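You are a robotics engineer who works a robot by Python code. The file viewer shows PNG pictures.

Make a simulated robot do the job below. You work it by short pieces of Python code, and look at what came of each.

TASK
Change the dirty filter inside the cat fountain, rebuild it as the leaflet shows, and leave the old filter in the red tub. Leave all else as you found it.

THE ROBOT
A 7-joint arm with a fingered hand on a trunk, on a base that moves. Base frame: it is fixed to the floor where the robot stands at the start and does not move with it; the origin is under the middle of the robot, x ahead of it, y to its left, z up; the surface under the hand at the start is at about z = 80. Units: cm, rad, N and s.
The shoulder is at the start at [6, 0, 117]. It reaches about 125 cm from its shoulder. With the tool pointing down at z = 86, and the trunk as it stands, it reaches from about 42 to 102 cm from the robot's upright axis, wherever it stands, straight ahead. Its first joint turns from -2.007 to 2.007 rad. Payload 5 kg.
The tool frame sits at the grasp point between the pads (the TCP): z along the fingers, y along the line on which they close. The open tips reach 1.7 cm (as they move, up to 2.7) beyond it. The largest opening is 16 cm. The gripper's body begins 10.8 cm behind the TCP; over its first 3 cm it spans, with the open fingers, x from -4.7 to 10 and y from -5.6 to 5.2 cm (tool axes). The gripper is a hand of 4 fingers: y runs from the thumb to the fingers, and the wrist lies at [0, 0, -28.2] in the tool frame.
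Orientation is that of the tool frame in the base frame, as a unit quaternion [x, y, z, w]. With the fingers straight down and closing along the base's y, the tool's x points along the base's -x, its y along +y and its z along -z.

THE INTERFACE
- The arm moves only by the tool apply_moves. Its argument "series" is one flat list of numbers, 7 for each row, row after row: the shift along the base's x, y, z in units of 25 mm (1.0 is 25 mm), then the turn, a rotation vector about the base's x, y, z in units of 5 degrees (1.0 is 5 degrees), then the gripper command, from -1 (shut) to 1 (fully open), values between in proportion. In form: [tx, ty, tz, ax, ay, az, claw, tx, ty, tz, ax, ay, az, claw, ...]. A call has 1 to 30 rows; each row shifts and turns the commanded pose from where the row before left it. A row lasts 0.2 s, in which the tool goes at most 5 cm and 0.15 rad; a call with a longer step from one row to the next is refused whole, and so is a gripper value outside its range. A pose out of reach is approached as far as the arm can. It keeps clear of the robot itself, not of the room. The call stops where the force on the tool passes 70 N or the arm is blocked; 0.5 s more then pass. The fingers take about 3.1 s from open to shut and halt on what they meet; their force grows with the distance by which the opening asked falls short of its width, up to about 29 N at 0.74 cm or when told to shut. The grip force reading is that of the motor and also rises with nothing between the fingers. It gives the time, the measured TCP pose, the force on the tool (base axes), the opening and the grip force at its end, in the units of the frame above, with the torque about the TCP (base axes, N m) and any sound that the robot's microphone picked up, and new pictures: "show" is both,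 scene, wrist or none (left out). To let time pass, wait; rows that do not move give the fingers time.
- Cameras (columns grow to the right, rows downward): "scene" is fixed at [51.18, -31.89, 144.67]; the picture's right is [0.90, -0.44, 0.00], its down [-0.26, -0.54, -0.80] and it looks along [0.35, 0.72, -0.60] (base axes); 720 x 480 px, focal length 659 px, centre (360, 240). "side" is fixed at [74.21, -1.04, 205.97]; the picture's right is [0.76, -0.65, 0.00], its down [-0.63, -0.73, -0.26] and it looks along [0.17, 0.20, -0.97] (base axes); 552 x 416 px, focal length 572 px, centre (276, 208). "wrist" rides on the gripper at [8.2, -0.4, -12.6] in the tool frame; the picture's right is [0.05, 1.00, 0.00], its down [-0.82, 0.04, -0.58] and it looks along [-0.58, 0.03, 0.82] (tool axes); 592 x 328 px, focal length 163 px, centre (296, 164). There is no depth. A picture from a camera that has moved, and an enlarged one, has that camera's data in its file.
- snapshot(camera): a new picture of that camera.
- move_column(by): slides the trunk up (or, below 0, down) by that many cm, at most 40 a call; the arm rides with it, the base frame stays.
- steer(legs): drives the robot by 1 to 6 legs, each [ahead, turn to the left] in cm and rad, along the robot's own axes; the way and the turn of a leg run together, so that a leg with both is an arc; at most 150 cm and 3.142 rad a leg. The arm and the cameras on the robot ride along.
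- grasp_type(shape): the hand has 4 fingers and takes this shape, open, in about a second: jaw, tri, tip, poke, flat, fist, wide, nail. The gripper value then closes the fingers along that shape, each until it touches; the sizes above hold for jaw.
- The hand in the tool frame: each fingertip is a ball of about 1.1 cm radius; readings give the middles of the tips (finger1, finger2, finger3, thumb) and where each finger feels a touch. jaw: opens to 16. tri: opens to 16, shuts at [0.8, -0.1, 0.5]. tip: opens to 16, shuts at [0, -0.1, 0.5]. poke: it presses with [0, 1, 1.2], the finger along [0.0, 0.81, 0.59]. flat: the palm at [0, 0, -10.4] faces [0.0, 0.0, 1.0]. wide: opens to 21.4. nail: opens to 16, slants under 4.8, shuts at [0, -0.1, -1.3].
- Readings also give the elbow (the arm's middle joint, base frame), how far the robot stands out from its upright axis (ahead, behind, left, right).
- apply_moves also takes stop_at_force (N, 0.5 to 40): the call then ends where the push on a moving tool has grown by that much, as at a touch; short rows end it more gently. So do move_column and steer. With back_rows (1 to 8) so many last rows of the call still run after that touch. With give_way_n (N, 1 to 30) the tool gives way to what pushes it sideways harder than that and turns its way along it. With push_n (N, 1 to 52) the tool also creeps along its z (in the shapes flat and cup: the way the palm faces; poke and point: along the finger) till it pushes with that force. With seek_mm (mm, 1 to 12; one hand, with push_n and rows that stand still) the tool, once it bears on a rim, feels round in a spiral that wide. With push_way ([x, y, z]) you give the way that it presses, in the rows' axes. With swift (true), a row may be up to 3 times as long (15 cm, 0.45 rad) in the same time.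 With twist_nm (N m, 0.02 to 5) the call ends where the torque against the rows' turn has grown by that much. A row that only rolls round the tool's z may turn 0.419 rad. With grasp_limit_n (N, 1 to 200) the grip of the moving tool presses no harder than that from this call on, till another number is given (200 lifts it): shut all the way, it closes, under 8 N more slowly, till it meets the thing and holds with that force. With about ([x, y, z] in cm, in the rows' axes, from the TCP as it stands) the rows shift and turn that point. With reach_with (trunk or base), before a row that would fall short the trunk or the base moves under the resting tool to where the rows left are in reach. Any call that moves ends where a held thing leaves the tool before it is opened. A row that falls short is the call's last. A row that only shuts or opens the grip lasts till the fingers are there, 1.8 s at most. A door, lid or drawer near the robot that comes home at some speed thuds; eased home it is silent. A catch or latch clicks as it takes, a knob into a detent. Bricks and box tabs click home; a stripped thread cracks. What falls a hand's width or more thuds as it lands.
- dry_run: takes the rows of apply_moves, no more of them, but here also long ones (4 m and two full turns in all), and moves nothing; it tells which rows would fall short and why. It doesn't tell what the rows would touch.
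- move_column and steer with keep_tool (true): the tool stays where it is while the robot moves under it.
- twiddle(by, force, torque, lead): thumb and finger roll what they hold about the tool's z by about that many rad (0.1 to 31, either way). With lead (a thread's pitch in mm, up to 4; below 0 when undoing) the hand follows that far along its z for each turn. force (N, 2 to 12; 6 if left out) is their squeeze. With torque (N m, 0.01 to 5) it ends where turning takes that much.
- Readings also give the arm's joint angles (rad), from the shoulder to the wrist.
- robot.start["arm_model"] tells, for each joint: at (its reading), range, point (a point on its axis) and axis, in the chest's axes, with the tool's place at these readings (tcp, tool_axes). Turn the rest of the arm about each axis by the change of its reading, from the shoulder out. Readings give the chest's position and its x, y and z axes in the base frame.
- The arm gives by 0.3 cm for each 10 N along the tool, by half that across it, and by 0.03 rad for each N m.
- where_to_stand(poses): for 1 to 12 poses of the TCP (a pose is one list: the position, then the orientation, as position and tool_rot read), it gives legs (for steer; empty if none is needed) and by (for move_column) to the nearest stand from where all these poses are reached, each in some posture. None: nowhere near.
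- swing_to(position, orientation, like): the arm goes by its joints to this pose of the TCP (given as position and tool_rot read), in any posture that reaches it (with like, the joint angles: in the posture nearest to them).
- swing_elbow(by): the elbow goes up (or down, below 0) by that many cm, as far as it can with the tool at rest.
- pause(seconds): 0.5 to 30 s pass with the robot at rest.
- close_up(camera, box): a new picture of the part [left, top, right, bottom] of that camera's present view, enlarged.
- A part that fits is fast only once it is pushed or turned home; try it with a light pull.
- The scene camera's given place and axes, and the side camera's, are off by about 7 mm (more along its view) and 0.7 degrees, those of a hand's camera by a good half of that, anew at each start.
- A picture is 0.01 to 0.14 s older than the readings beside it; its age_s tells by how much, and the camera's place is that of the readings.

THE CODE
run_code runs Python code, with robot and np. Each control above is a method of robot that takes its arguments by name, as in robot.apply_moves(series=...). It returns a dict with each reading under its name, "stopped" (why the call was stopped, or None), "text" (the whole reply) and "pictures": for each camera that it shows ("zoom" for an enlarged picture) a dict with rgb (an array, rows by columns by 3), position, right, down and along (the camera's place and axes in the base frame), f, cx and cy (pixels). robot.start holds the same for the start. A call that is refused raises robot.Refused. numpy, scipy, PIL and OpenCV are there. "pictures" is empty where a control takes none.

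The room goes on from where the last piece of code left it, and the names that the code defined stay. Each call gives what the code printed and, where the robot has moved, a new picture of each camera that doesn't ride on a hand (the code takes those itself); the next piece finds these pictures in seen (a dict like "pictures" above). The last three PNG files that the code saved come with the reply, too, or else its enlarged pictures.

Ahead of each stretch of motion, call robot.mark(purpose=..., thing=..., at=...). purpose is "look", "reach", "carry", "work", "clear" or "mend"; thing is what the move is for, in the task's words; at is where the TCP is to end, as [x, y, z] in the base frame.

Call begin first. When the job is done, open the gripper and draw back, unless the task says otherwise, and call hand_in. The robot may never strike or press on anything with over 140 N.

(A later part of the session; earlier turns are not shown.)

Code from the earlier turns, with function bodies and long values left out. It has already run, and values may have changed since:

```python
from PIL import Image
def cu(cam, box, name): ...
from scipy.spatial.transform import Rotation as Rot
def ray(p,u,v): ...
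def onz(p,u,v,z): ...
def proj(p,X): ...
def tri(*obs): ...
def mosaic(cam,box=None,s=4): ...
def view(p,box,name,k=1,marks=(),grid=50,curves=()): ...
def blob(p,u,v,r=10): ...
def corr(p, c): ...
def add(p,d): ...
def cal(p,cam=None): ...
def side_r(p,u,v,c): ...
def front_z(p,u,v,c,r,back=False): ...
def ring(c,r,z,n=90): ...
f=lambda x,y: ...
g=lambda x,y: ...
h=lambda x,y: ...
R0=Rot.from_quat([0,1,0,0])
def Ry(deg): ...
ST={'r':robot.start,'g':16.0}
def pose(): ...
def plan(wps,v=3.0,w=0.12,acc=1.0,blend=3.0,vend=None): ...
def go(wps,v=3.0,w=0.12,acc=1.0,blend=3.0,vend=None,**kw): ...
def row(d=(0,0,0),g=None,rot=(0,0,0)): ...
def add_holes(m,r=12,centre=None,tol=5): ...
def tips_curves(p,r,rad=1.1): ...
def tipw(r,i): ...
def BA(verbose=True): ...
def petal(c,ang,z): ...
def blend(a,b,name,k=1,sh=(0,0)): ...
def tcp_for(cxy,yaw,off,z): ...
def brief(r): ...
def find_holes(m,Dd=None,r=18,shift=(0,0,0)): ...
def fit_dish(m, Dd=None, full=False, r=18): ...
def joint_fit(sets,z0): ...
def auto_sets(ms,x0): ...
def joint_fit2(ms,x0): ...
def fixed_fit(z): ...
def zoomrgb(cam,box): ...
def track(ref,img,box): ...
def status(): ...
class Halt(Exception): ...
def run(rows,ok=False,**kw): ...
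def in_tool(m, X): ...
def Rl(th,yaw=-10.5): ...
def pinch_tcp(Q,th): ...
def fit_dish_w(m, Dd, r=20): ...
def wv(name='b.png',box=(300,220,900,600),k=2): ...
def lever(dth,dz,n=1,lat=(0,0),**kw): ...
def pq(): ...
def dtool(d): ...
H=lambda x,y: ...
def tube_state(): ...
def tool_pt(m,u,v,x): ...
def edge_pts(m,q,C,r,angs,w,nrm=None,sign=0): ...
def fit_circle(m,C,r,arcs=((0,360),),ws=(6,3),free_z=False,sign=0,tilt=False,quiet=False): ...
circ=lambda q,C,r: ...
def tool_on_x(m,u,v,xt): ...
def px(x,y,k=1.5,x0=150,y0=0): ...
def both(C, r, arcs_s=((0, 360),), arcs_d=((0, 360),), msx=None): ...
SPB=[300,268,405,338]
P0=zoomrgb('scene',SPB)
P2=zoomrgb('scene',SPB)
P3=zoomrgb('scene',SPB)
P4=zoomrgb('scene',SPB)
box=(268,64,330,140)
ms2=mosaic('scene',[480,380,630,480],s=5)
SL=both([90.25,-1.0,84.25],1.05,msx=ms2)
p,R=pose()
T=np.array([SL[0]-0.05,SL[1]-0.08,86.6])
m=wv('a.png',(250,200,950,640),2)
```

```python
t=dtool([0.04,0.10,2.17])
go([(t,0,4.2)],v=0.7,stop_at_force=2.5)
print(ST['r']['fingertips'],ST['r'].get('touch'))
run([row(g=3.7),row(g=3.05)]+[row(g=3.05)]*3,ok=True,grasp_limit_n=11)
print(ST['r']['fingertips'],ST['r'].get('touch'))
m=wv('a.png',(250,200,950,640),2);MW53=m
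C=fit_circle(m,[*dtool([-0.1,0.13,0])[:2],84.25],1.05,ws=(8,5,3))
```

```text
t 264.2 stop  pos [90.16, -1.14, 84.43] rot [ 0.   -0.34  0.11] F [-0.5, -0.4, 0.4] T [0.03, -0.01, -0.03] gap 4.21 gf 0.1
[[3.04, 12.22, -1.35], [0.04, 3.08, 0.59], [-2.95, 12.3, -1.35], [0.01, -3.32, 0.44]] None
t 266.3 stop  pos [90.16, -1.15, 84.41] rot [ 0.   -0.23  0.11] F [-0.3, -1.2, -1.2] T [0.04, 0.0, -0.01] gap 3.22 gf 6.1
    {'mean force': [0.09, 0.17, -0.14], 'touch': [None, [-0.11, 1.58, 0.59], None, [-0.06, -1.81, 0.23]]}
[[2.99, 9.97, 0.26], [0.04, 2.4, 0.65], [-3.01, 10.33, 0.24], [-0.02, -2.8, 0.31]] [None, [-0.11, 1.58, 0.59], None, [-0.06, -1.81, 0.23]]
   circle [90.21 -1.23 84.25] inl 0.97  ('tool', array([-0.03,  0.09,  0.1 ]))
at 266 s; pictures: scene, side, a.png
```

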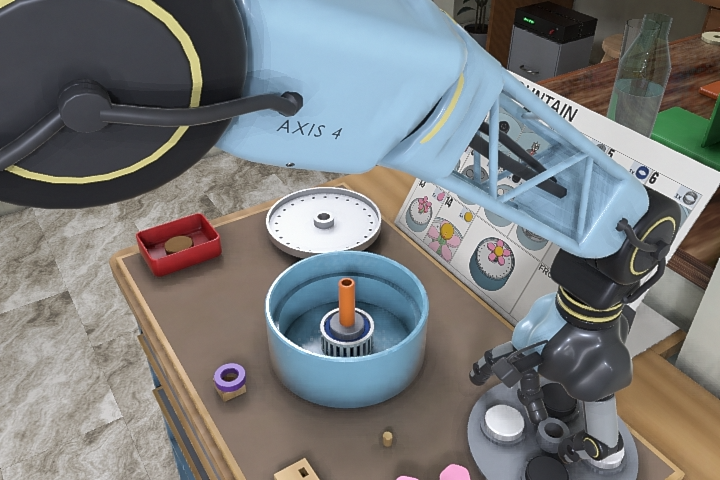

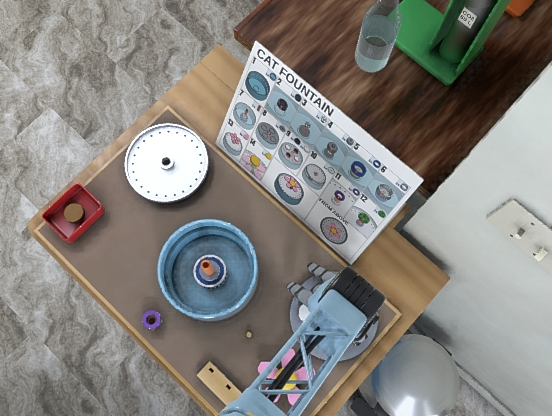

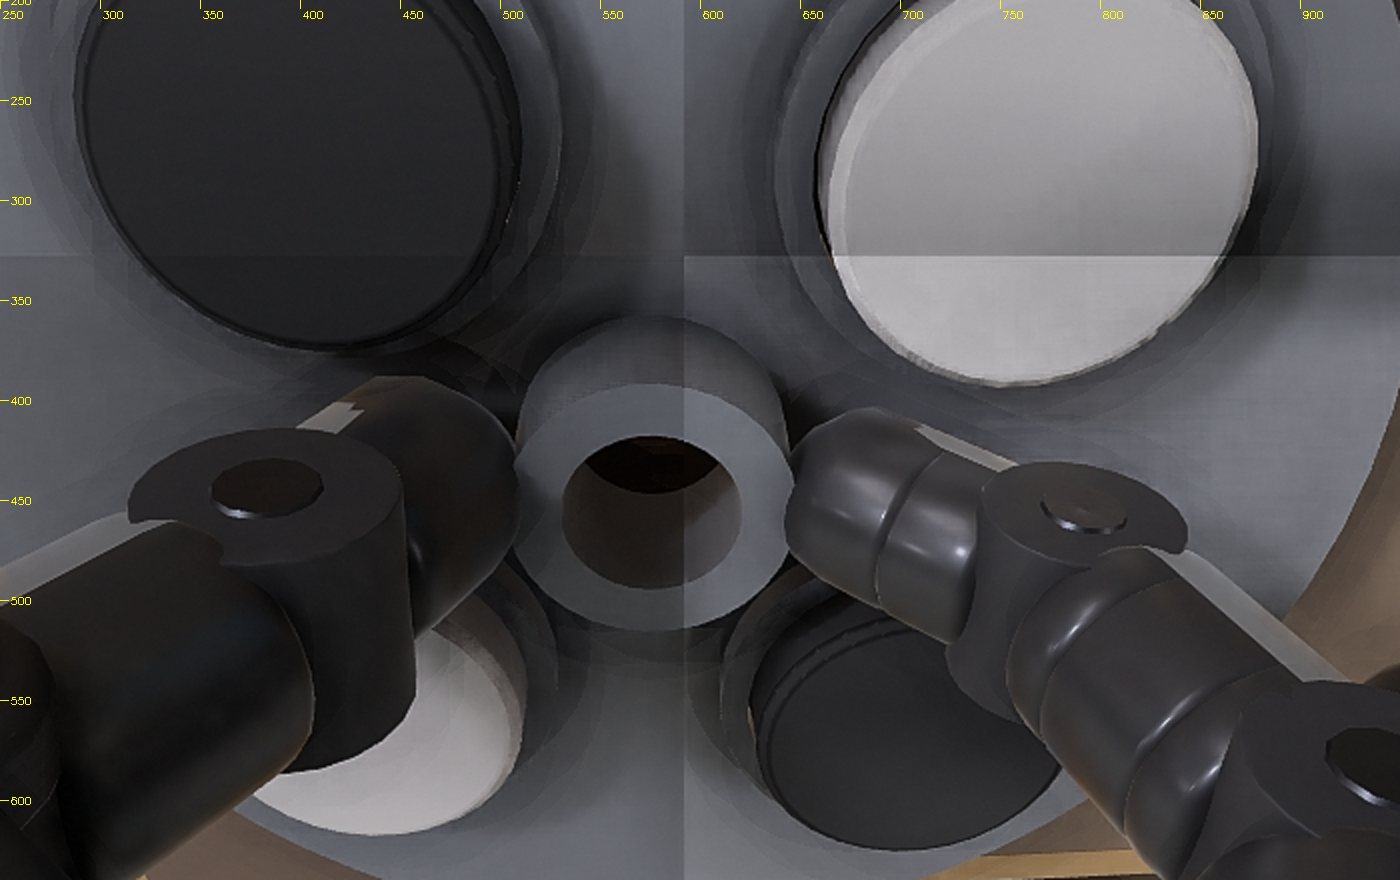

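```python
p,R=pose()
Pt=np.array([0,-0.15,0.47]);PW=p+R.apply(Pt)
def RT(yaw,th=9.0): return Rot.from_euler('z',yaw,degrees=True)*Rot.from_euler('x',th,degrees=True)*R0
t=PW+[0,0,0.35]-RT(0).apply(Pt)
run([row(g=4.0)],ok=True)
go([(t,RT(0),4.0)],v=1.0,w=0.07)
go([(t-[0,0,0.4],RT(0),4.0)],v=0.15,stop_at_force=1.8)
print(ST['r']['fingertips'],ST['r'].get('touch'))
m=wv('a.png',(250,200,950,640),2);MW54=m
C=fit_circle(m,[PW[0],PW[1]+0.2,84.25],1.05,ws=(12,6,3))
p,R=pose();print('pinch',(p+R.apply(Pt)).round(2),PW.round(2),[ (p+R.apply(f)).round(2) for f in ST['r']['fingertips']])
a=robot.close_up(camera='scene',box=[480,380,630,480])['pictures']['zoom'];Image.fromarray(a['rgb']).resize((1440,960),Image.BICUBIC).save('b.png')
```

```text
t 267.8 stop  pos [90.15, -1.14, 84.45] rot [ 0.   -0.34  0.11] F [0.1, -0.2, 1.5] T [0.02, 0.02, -0.02] gap 4.05 gf 0.1
    {'mean force': [0.0, 0.03, -0.14]}
t 269.0 stop  pos [90.29, -1.11, 84.69] rot [8.83 0.23 0.34] F [-0.5, 0.2, 1.5] T [0.01, 0.01, -0.02] gap 4.05 gf 0.1
    {'touch': [None, None, None, [-0.3, -3.6, 1.87]]}
t 270.2 stop stopped in row 3: the force on the tool changed by as much as was aske pos [90.15, -1.27, 84.83] rot [8.72 0.11 0.11] F [-0.1, 1.3, 1.5] T [-0.02, -0.02, -0.04] gap 3.94 gf 0.0
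    {'touch': [None, None, None, [-0.12, -3.6, 1.83]]}
[[3.0, 12.3, -1.27], [0.02, 3.01, 0.61], [-2.97, 12.39, -1.48], [0.0, -3.22, 0.36]] [None, None, None, [-0.12, -3.6, 1.83]]
   circle [90.34 -1.21 84.25] inl 1.0  ('tool', array([-0.02,  0.05,  0.51]))
pinch [90.15 -1.35 84.34] [90.16 -1.3  83.94] [array([87.13, 10.69, 87.96]), array([90.12,  1.8 , 84.68]), array([93.1 , 10.76, 88.17]), array([90.16, -4.4 , 83.99])]
at 270 s; pictures: scene, side, a.png, b.png
```

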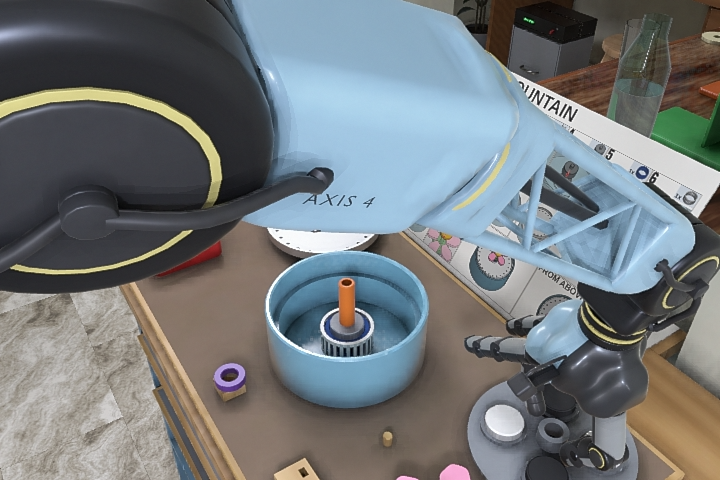

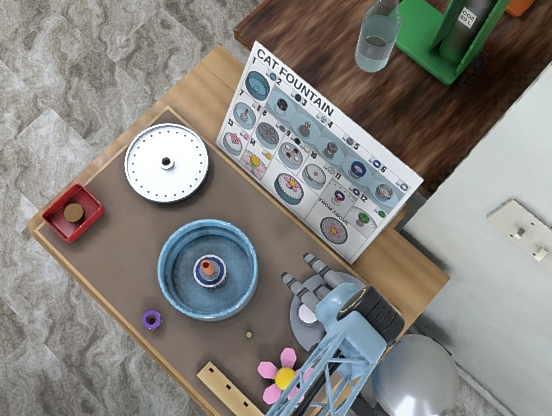

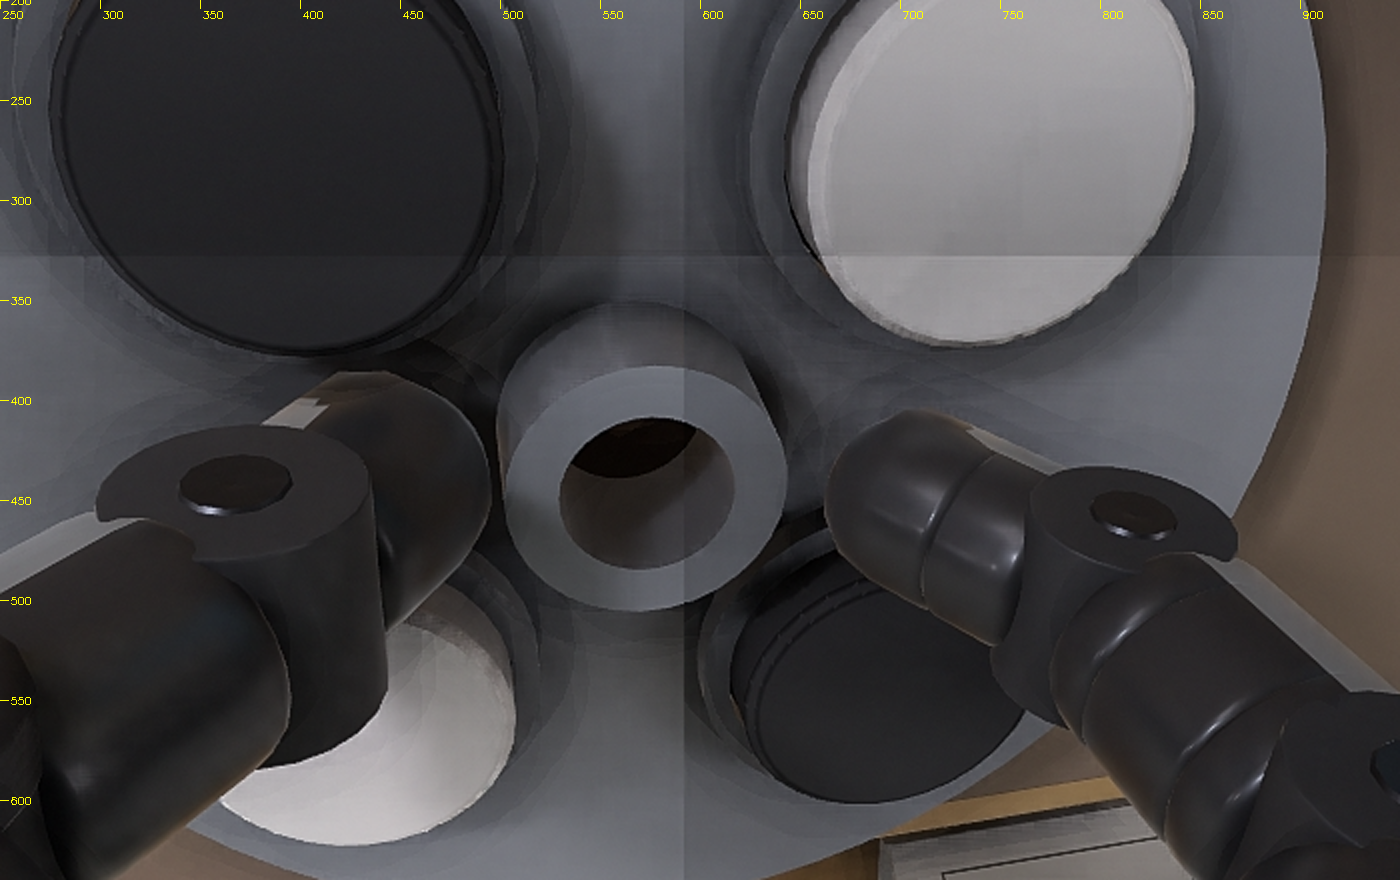

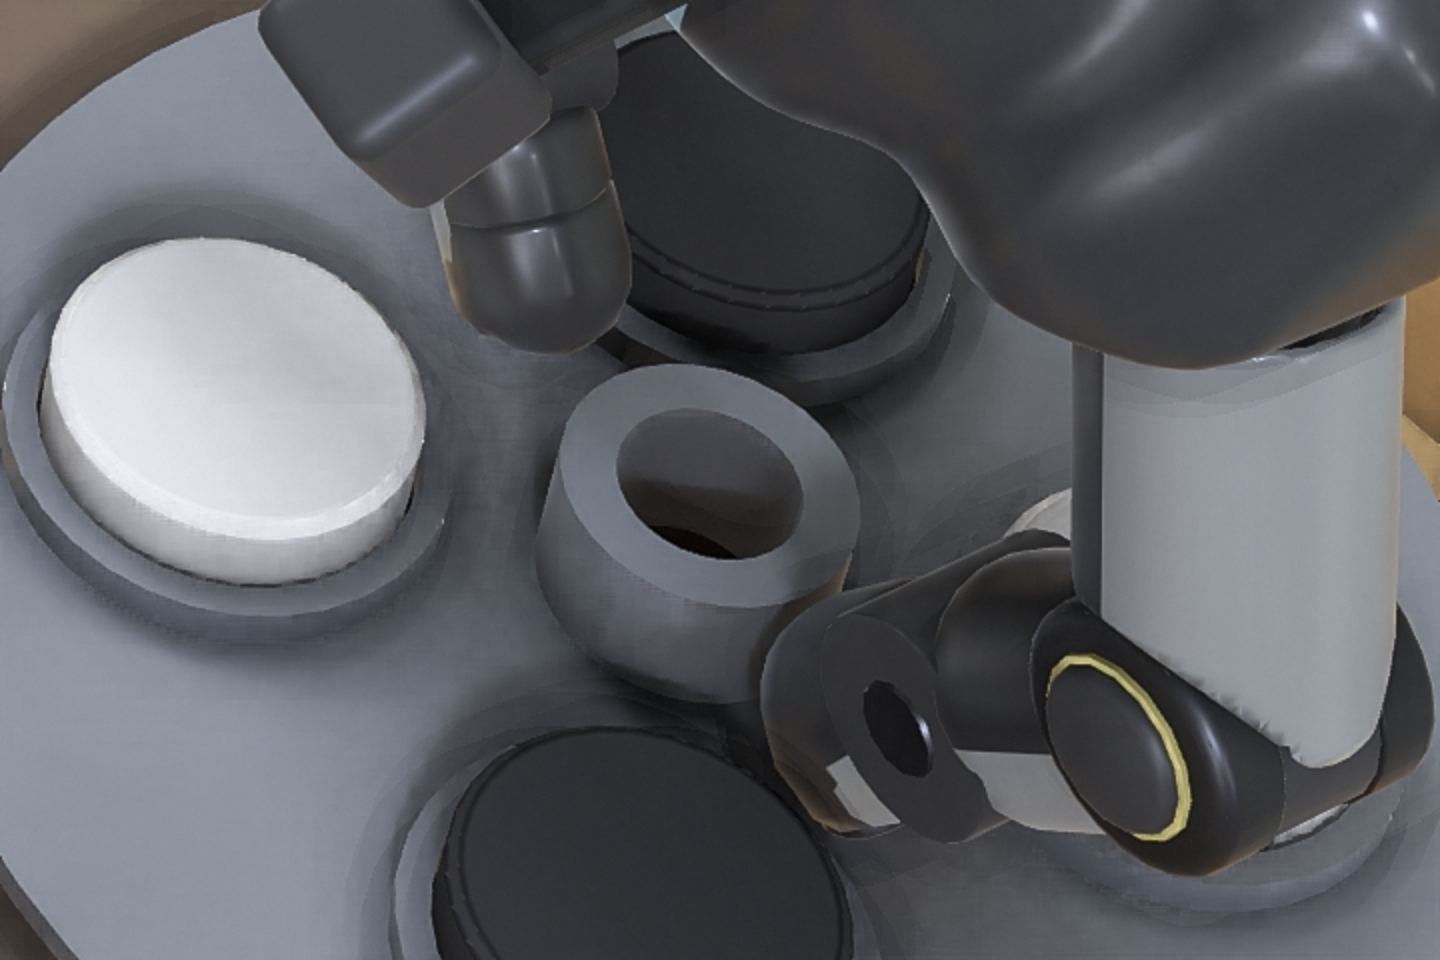

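```python
run([row((0,0.02,-0.03),g=3.5,rot=(-1.0,0,0)),row(g=2.9),row(g=2.3),row(g=2.3),row(g=2.3)],ok=True,grasp_limit_n=12)
print(ST['r']['fingertips'],ST['r'].get('touch'))
p,R=pose();TG=p.copy();RG=R
robot.mark(purpose='carry',thing='filter tray',at=[76.05,22.5,89.0])
go([(p+[0,0,1.5],None)],v=0.6,ok=True)
print(ST['r']['fingertips'],ST['r'].get('touch'))
m=mosaic('wrist',[150,10,440,210],s=4);MW55=m
p,R=pose()
C=fit_circle(m,[p[0]+0.1,p[1]+0.1,p[2]-0.55],1.05,ws=(12,6,3))
D=fit_circle(m,C-[0,0,1.9],9.2,arcs=((100,260),),ws=(12,6,3),tilt=True,free_z=True)
q=cal(m);view(m,[150,0,1050,760],'a.png',k=1.5,curves=[proj(q,ring(C,1.05,C[2])),proj(q,ring(C,9.2,C[2]-1.9))])
```

```text
t 271.9 stop  pos [90.25, -1.24, 84.85] rot [8.26 0.34 0.11] F [0.2, -0.8, 0.9] T [-0.01, 0.0, 0.0] gap 3.19 gf 12.5
    {'mean force': [0.04, -0.56, 0.21], 'touch': [None, [0.06, 1.67, 0.72], None, [-0.03, -1.7, 0.51]]}
[[2.92, 10.64, 0.02], [0.05, 2.44, 0.5], [-2.98, 9.78, 0.34], [-0.05, -2.72, 0.38]] [None, [0.06, 1.67, 0.72], None, [-0.03, -1.7, 0.51]]
t 273.2 stop  pos [90.33, -1.05, 86.38] rot [8.26 0.34 0.11] F [0.5, -0.1, 0.5] T [-0.02, 0.03, 0.0] gap 2.48 gf 12.0
[[2.92, 10.64, 0.02], [-0.04, 1.21, 0.08], [-3.0, 9.59, 0.36], [-0.02, -2.03, 0.11]] None
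   circle [90.29 -0.92 85.83] inl 0.33  ('tool', array([-0.05,  0.31,  0.49]))
   circle [90.   -0.45 84.22] inl 0.74 ('tilt', array([ -5.6, -13.2])) ('tool', array([0.24, 0.55, 2.15]))
at 273 s; pictures: scene, side, a.png
```

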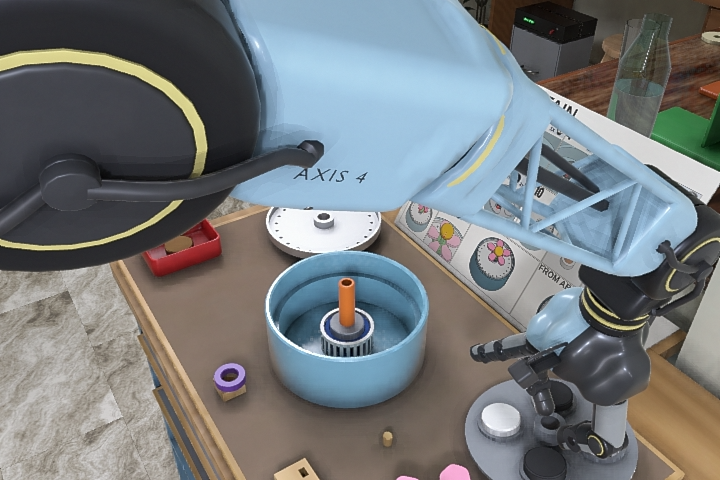

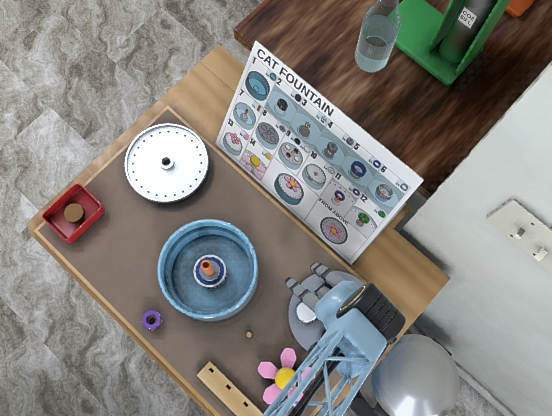

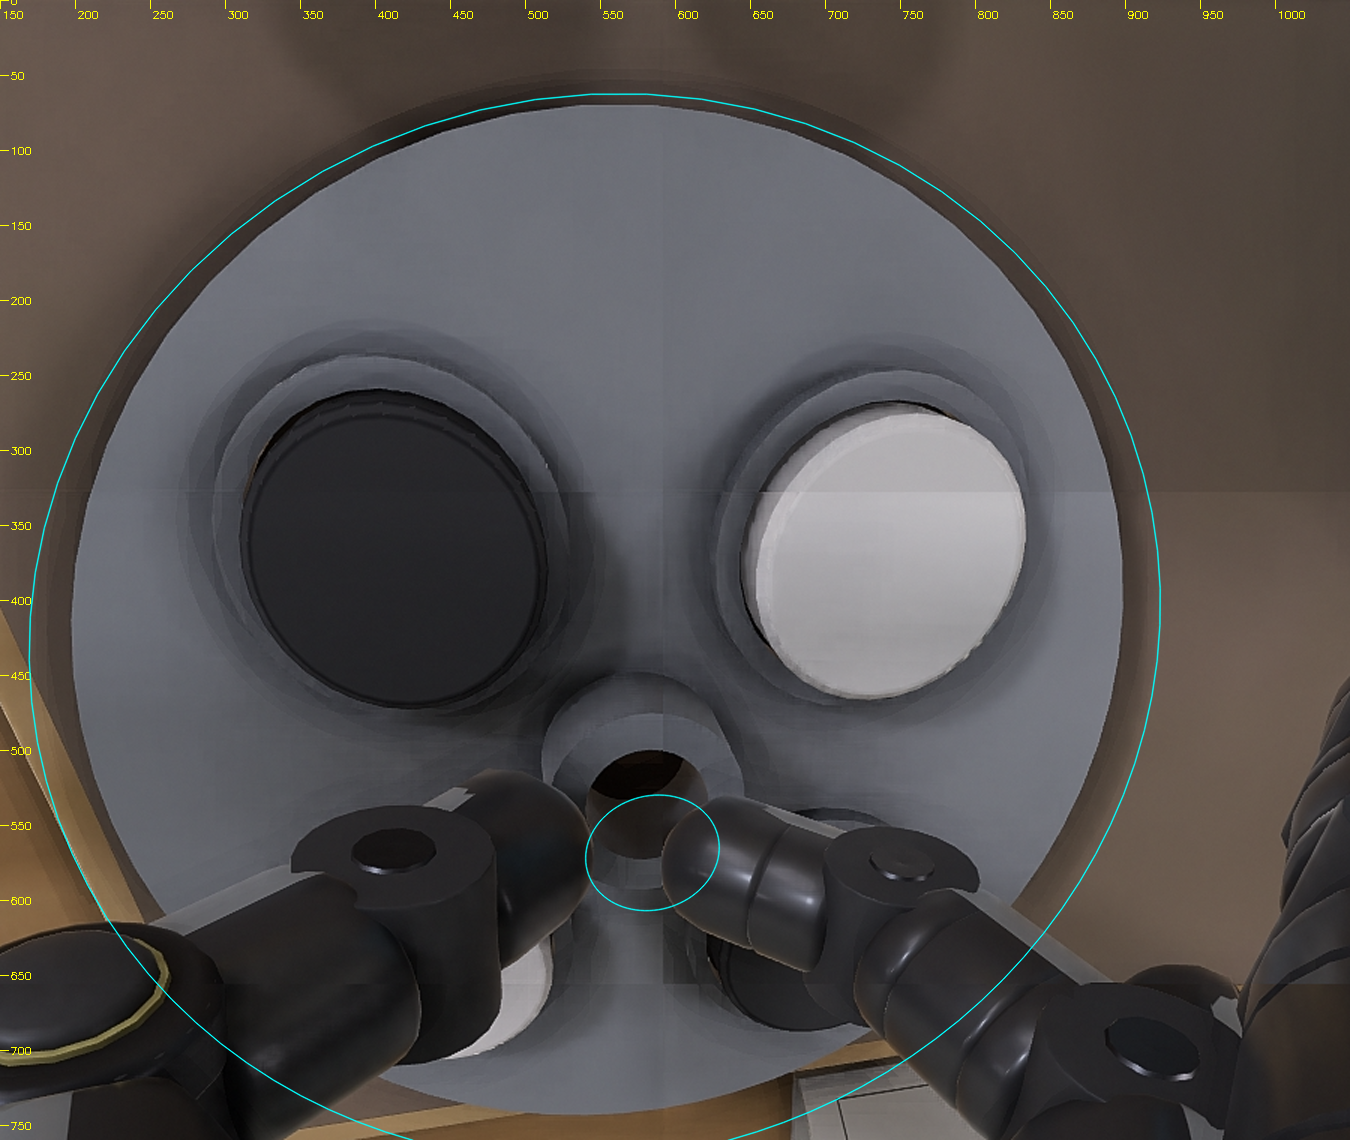

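```python
m=MW55
C=fit_circle(m,[90.0,-1.0,84.25],1.05,arcs=((110,250),(-30,30)),ws=(12,6,3))
D=fit_circle(m,[C[0],C[1],82.35],9.15,arcs=((100,260),),ws=(12,6,3))
W1=fit_circle(m,[C[0]-3.82,C[1]+3.82,83.75],2.04,ws=(12,6,3))
B1=fit_circle(m,[C[0]-3.82,C[1]-3.82,83.75],2.04,ws=(12,6,3))
print('phase',np.degrees(np.arctan2(*(W1-B1)[1::-1]))-90)
q=cal(m);view(m,[150,0,1050,760],'a.png',k=1.5,curves=[proj(q,ring(C,1.05,C[2])),proj(q,ring(D,9.15,D[2])),proj(q,ring(W1,2.04,W1[2])),proj(q,ring(B1,2.04,W1[2]))])
a=robot.close_up(camera='scene',box=[450,340,660,480])['pictures']['zoom'];Image.fromarray(a['rgb']).resize((1440,960),Image.BICUBIC).save('b.png')
CS=C
```

```text
circle [90.31 -0.77 84.25] inl 0.94  ('tool', array([-0.07,  0.23,  2.07]))
   circle [90.19 -0.76 82.35] inl 0.54  ('tool', array([ 0.03, -0.03,  3.95]))
   circle [86.54  3.07 83.75] inl 0.6  ('tool', array([3.69, 3.97, 3.14]))
   circle [86.64 -4.63 83.75] inl 0.65  ('tool', array([ 3.6 , -3.65,  2.03]))
phase 0.8109746013394101
at 273 s; pictures: a.png, b.png
```

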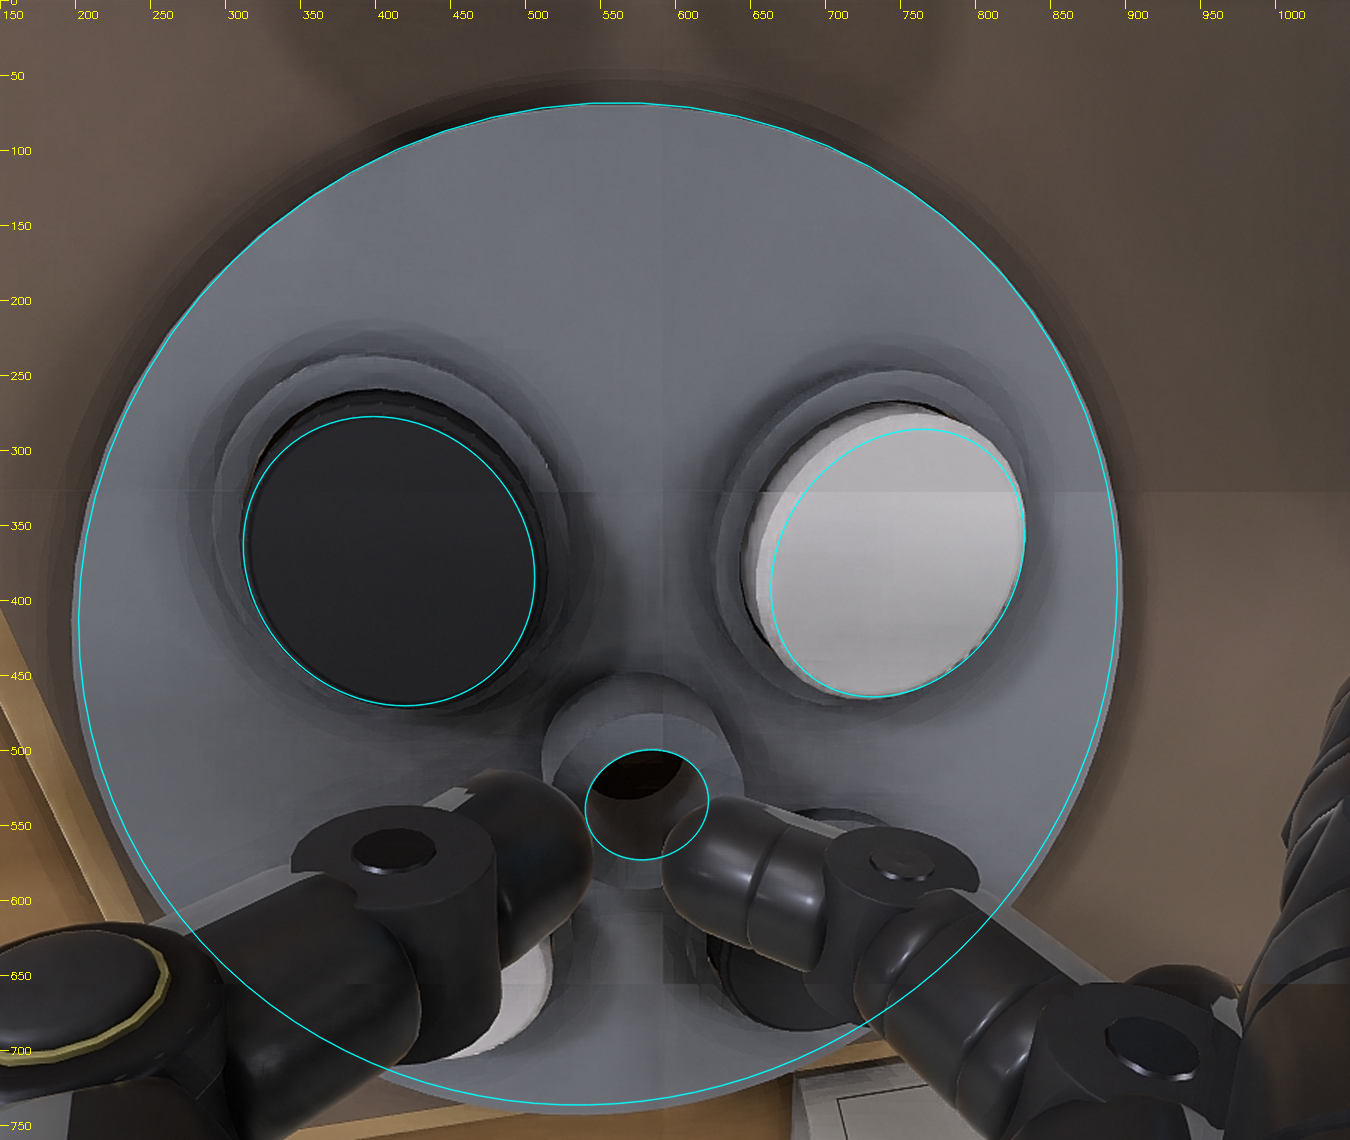

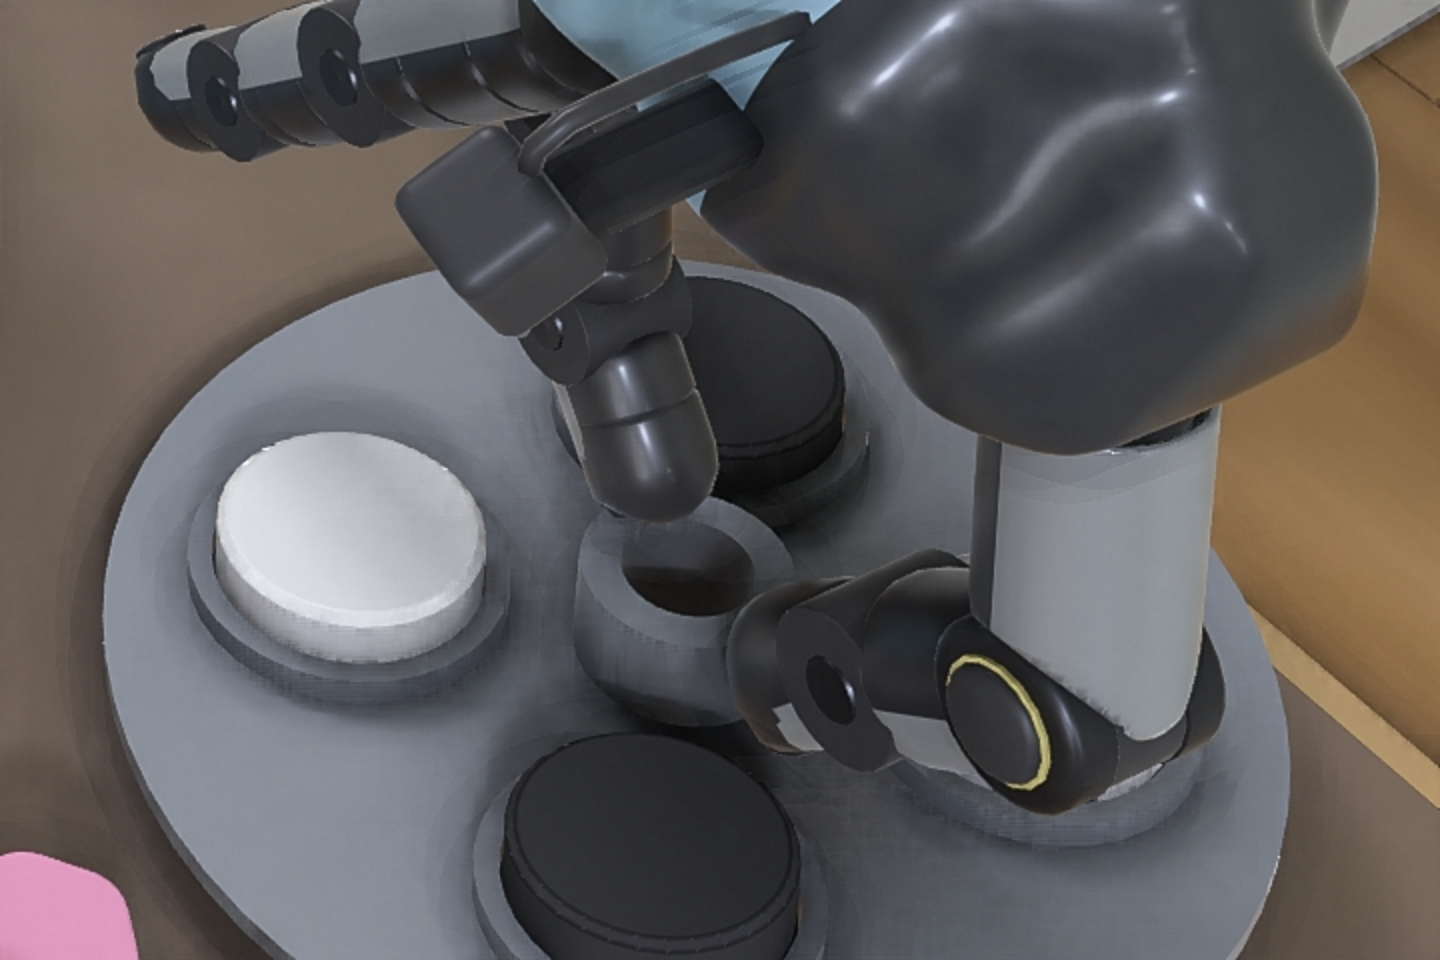

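```python
p,R=pose()
Sw=p+R.apply(in_tool(MW55,CS))
RN=RT(0.5,1.0)
t=Sw-RN.apply([-0.05,0.13,0.02])
print(t)
robot.mark(purpose='mend',thing='filter tray',at=[float(x) for x in t])
go([([t[0],t[1],86.45],RT(0.3,4.0),4.0),([t[0],t[1],85.6],RN,4.2)],v=1.0,w=0.06,blend=0.3)
go([(t-[0,0,0.1],RN,4.2)],v=0.4,stop_at_force=2.0)
print(ST['r']['fingertips'],ST['r'].get('touch'))
m=wv('a.png',(250,200,950,640),2);MW56=m
C=fit_circle(m,[*dtool([-0.05,0.13,0])[:2],84.25],1.05,ws=(12,6,3))
```

```text
[90.33941525 -0.65354433 84.38187231]
t 274.6 stop  pos [90.16, -0.69, 85.36] rot [ 0.92 -0.23  0.57] F [-0.5, -0.3, 0.6] T [-0.01, 0.01, 0.0] gap 4.24 gf 0.0
t 275.8 stop  pos [90.41, -0.73, 84.32] rot [ 0.92 -0.23  0.  ] F [0.4, 0.6, -0.3] T [0.04, 0.02, -0.01] gap 4.27 gf 0.2
[[2.99, 12.53, -1.54], [-0.05, 3.11, 0.67], [-2.98, 12.35, -1.32], [0.04, -3.43, 0.46]] None
   circle [90.12 -0.64 84.25] inl 0.6  ('tool', array([ 0.22,  0.14, -0.04]))
at 276 s; pictures: scene, side, a.png
```

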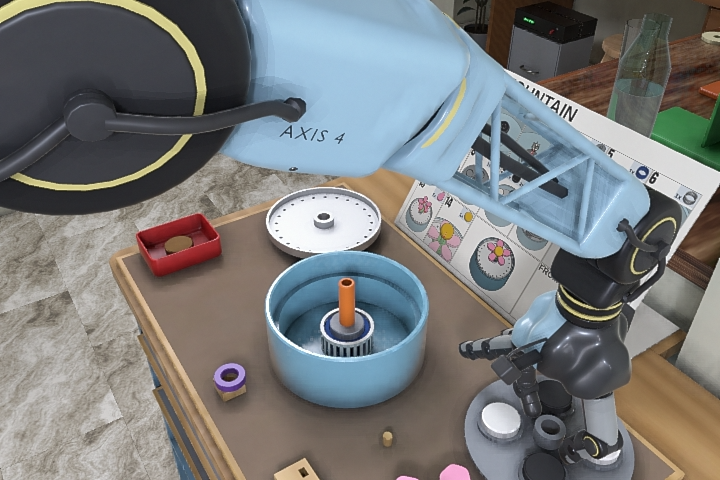

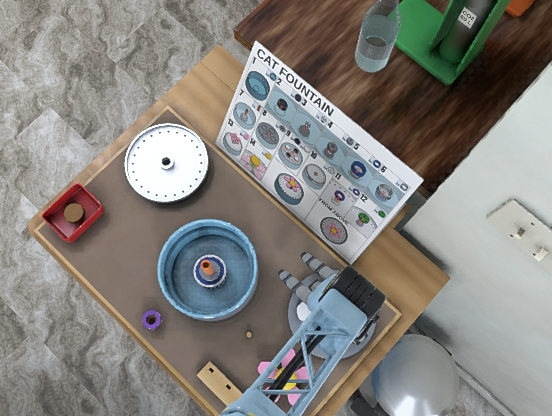

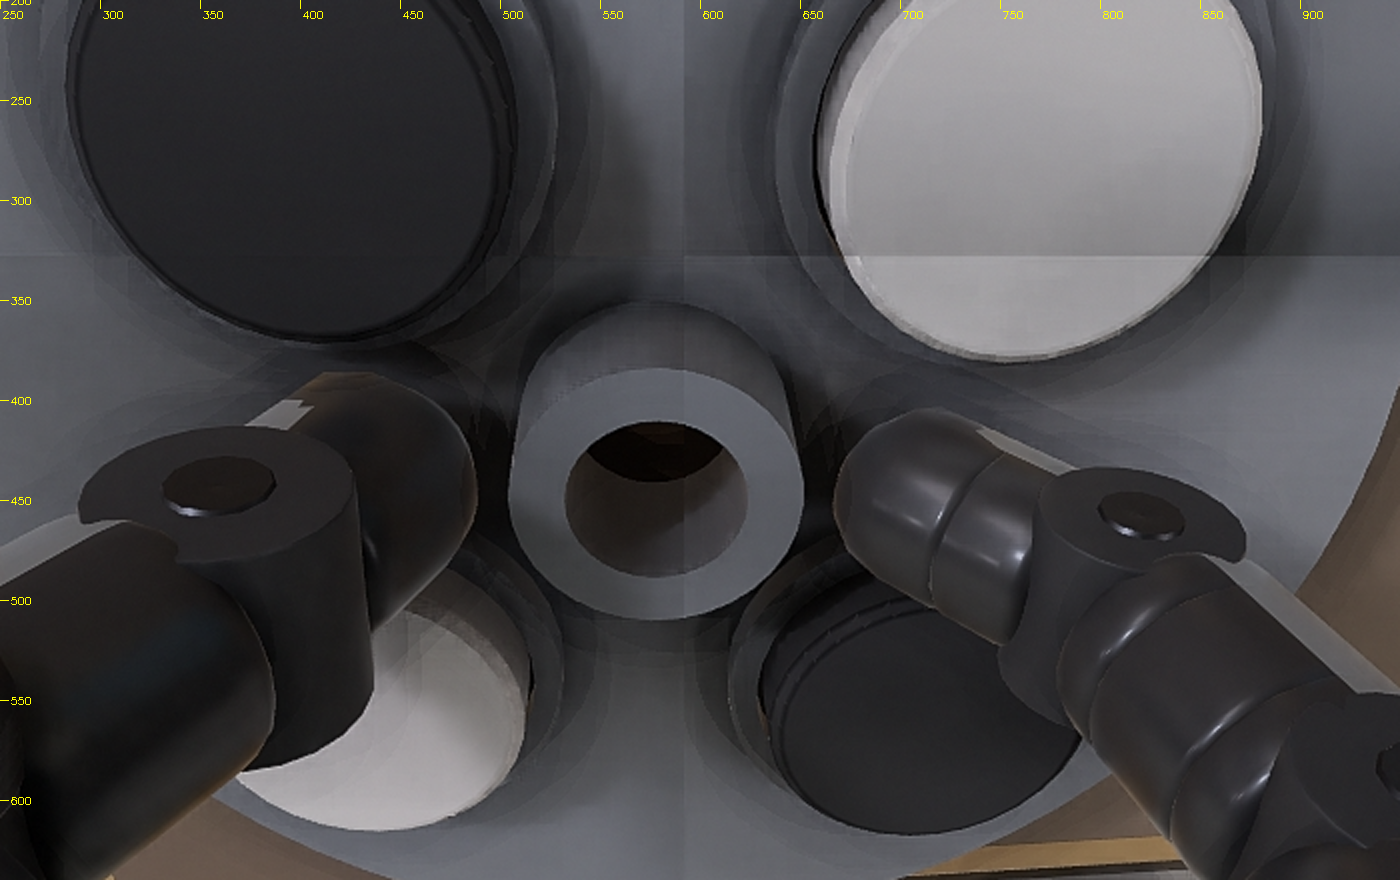

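```python
run([row((-0.13,0,0),g=4.0),row((-0.12,0,-0.02),g=3.75)],ok=True)
m=wv('a.png',(250,200,950,640),2);MW57=m
C=fit_circle(m,[*dtool([-0.05,0.13,0])[:2],84.25],1.05,ws=(12,6,3))
C=fit_circle(m,C,1.045,ws=(3,2),free_z=True)
print(ST['r']['fingertips'],ST['r'].get('touch'))
```

```text
t 276.6 stop  pos [90.1, -0.8, 84.31] rot [ 0.8  -0.23  0.  ] F [0.3, 0.3, 1.2] T [-0.01, 0.01, -0.01] gap 3.6 gf 0.1
    {'touch': [None, None, None, [0.13, -2.96, 1.52]]}
   circle [90.18 -0.78 84.25] inl 0.98  ('tool', array([-0.  ,  0.07, -0.01]))
   circle [90.27 -0.78 84.11] inl 1.0  ('tool', array([-0.09,  0.08,  0.13]))
[[2.98, 12.08, -1.06], [0.01, 2.6, 0.6], [-2.99, 12.01, -0.96], [0.06, -3.05, 0.42]] [None, None, None, [0.13, -2.96, 1.52]]
at 277 s; pictures: scene, side, a.png
```

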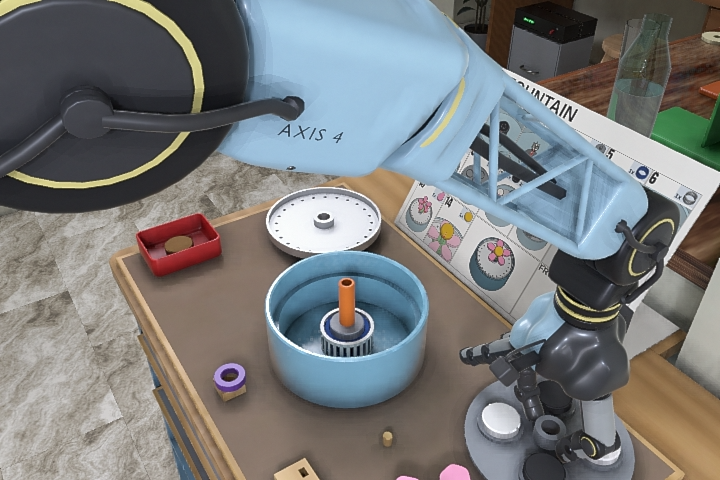

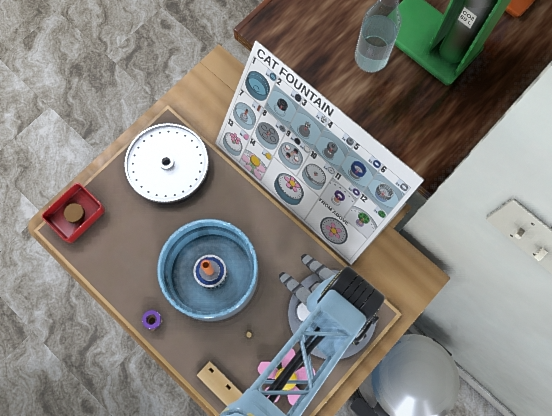

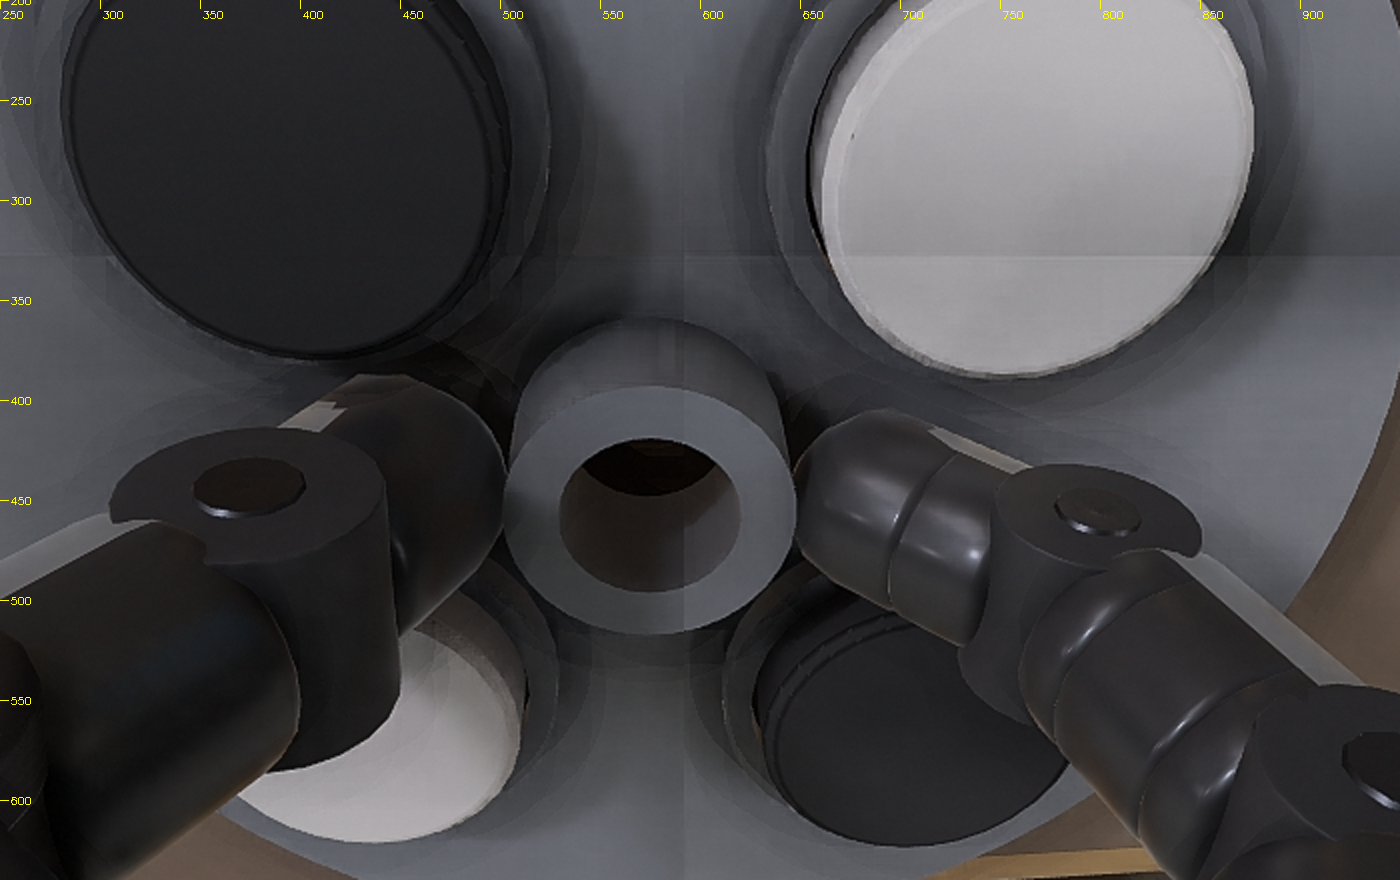

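```python
run([row(g=3.1),row(g=2.3),row(g=2.3),row(g=2.3)],ok=True,grasp_limit_n=10.5)
print(ST['r']['fingertips'],ST['r'].get('touch'))
m0=wv('b.png',(250,200,950,640),2)
C=fit_circle(m0,[*dtool([-0.05,0.13,0])[:2],84.15],1.045,ws=(6,3,2),free_z=True)
p,R=pose()
robot.mark(purpose='carry',thing='filter tray',at=[76.05,22.5,89.0])
go([(p+[0,0,1.6],None)],v=0.6,ok=True)
print(ST['r']['fingertips'],ST['r'].get('touch'))
m=mosaic('wrist',[150,10,440,210],s=4);MW58=m
C=fit_circle(m,dtool([-0.05,0.13,0.1])+[0,0,-0.1],1.045,ws=(10,6,3),free_z=True)
D=fit_circle(m,C-[0,0,1.9],9.2,arcs=((100,260),),ws=(12,6,3),tilt=True,free_z=True)
q=cal(m);view(m,[150,0,1050,760],'a.png',k=1.5,curves=[proj(q,ring(C,1.05,C[2])),proj(q,ring(C,9.2,C[2]-1.9))])
```

```text
t 278.1 stop  pos [90.09, -0.83, 84.3] rot [ 0.8  -0.23  0.  ] F [0.0, -0.9, 0.9] T [-0.1, 0.0, -0.03] gap 3.27 gf 10.7
    {'mean force': [0.24, -0.49, 0.57], 'touch': [None, [-0.09, 1.66, 0.49], None, [0.05, -2.05, 0.62]]}
[[3.02, 10.44, 0.07], [-0.04, 2.45, 0.51], [-3.1, 10.63, -0.05], [0.03, -2.71, 0.45]] [None, [-0.09, 1.66, 0.49], None, [0.05, -2.05, 0.62]]
   circle [90.27 -0.78 84.11] inl 0.99  ('tool', array([-0.11,  0.11,  0.12]))
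t 279.4 stop  pos [90.34, -0.8, 85.97] rot [ 0.92 -0.23  0.  ] F [0.8, -0.1, -1.4] T [0.03, 0.0, -0.04] gap 3.22 gf 10.9
    {'touch': [None, [0.09, 1.62, 0.52], None, [-0.15, -1.87, 0.4]]}
[[2.98, 9.81, 0.34], [-0.04, 2.45, 0.51], [-3.1, 10.63, -0.05], [0.03, -2.71, 0.45]] [None, [0.09, 1.62, 0.52], None, [-0.15, -1.87, 0.4]]
   circle [90.24 -0.77 85.74] inl 1.0  ('tool', array([-0.11,  0.12,  0.14]))
   circle [90.18 -0.77 84.07] inl 0.98 ('tilt', array([0.4, 0.1])) ('tool', array([-0.04,  0.1 ,  1.81]))
at 279 s; pictures: scene, side, b.png, a.png
```

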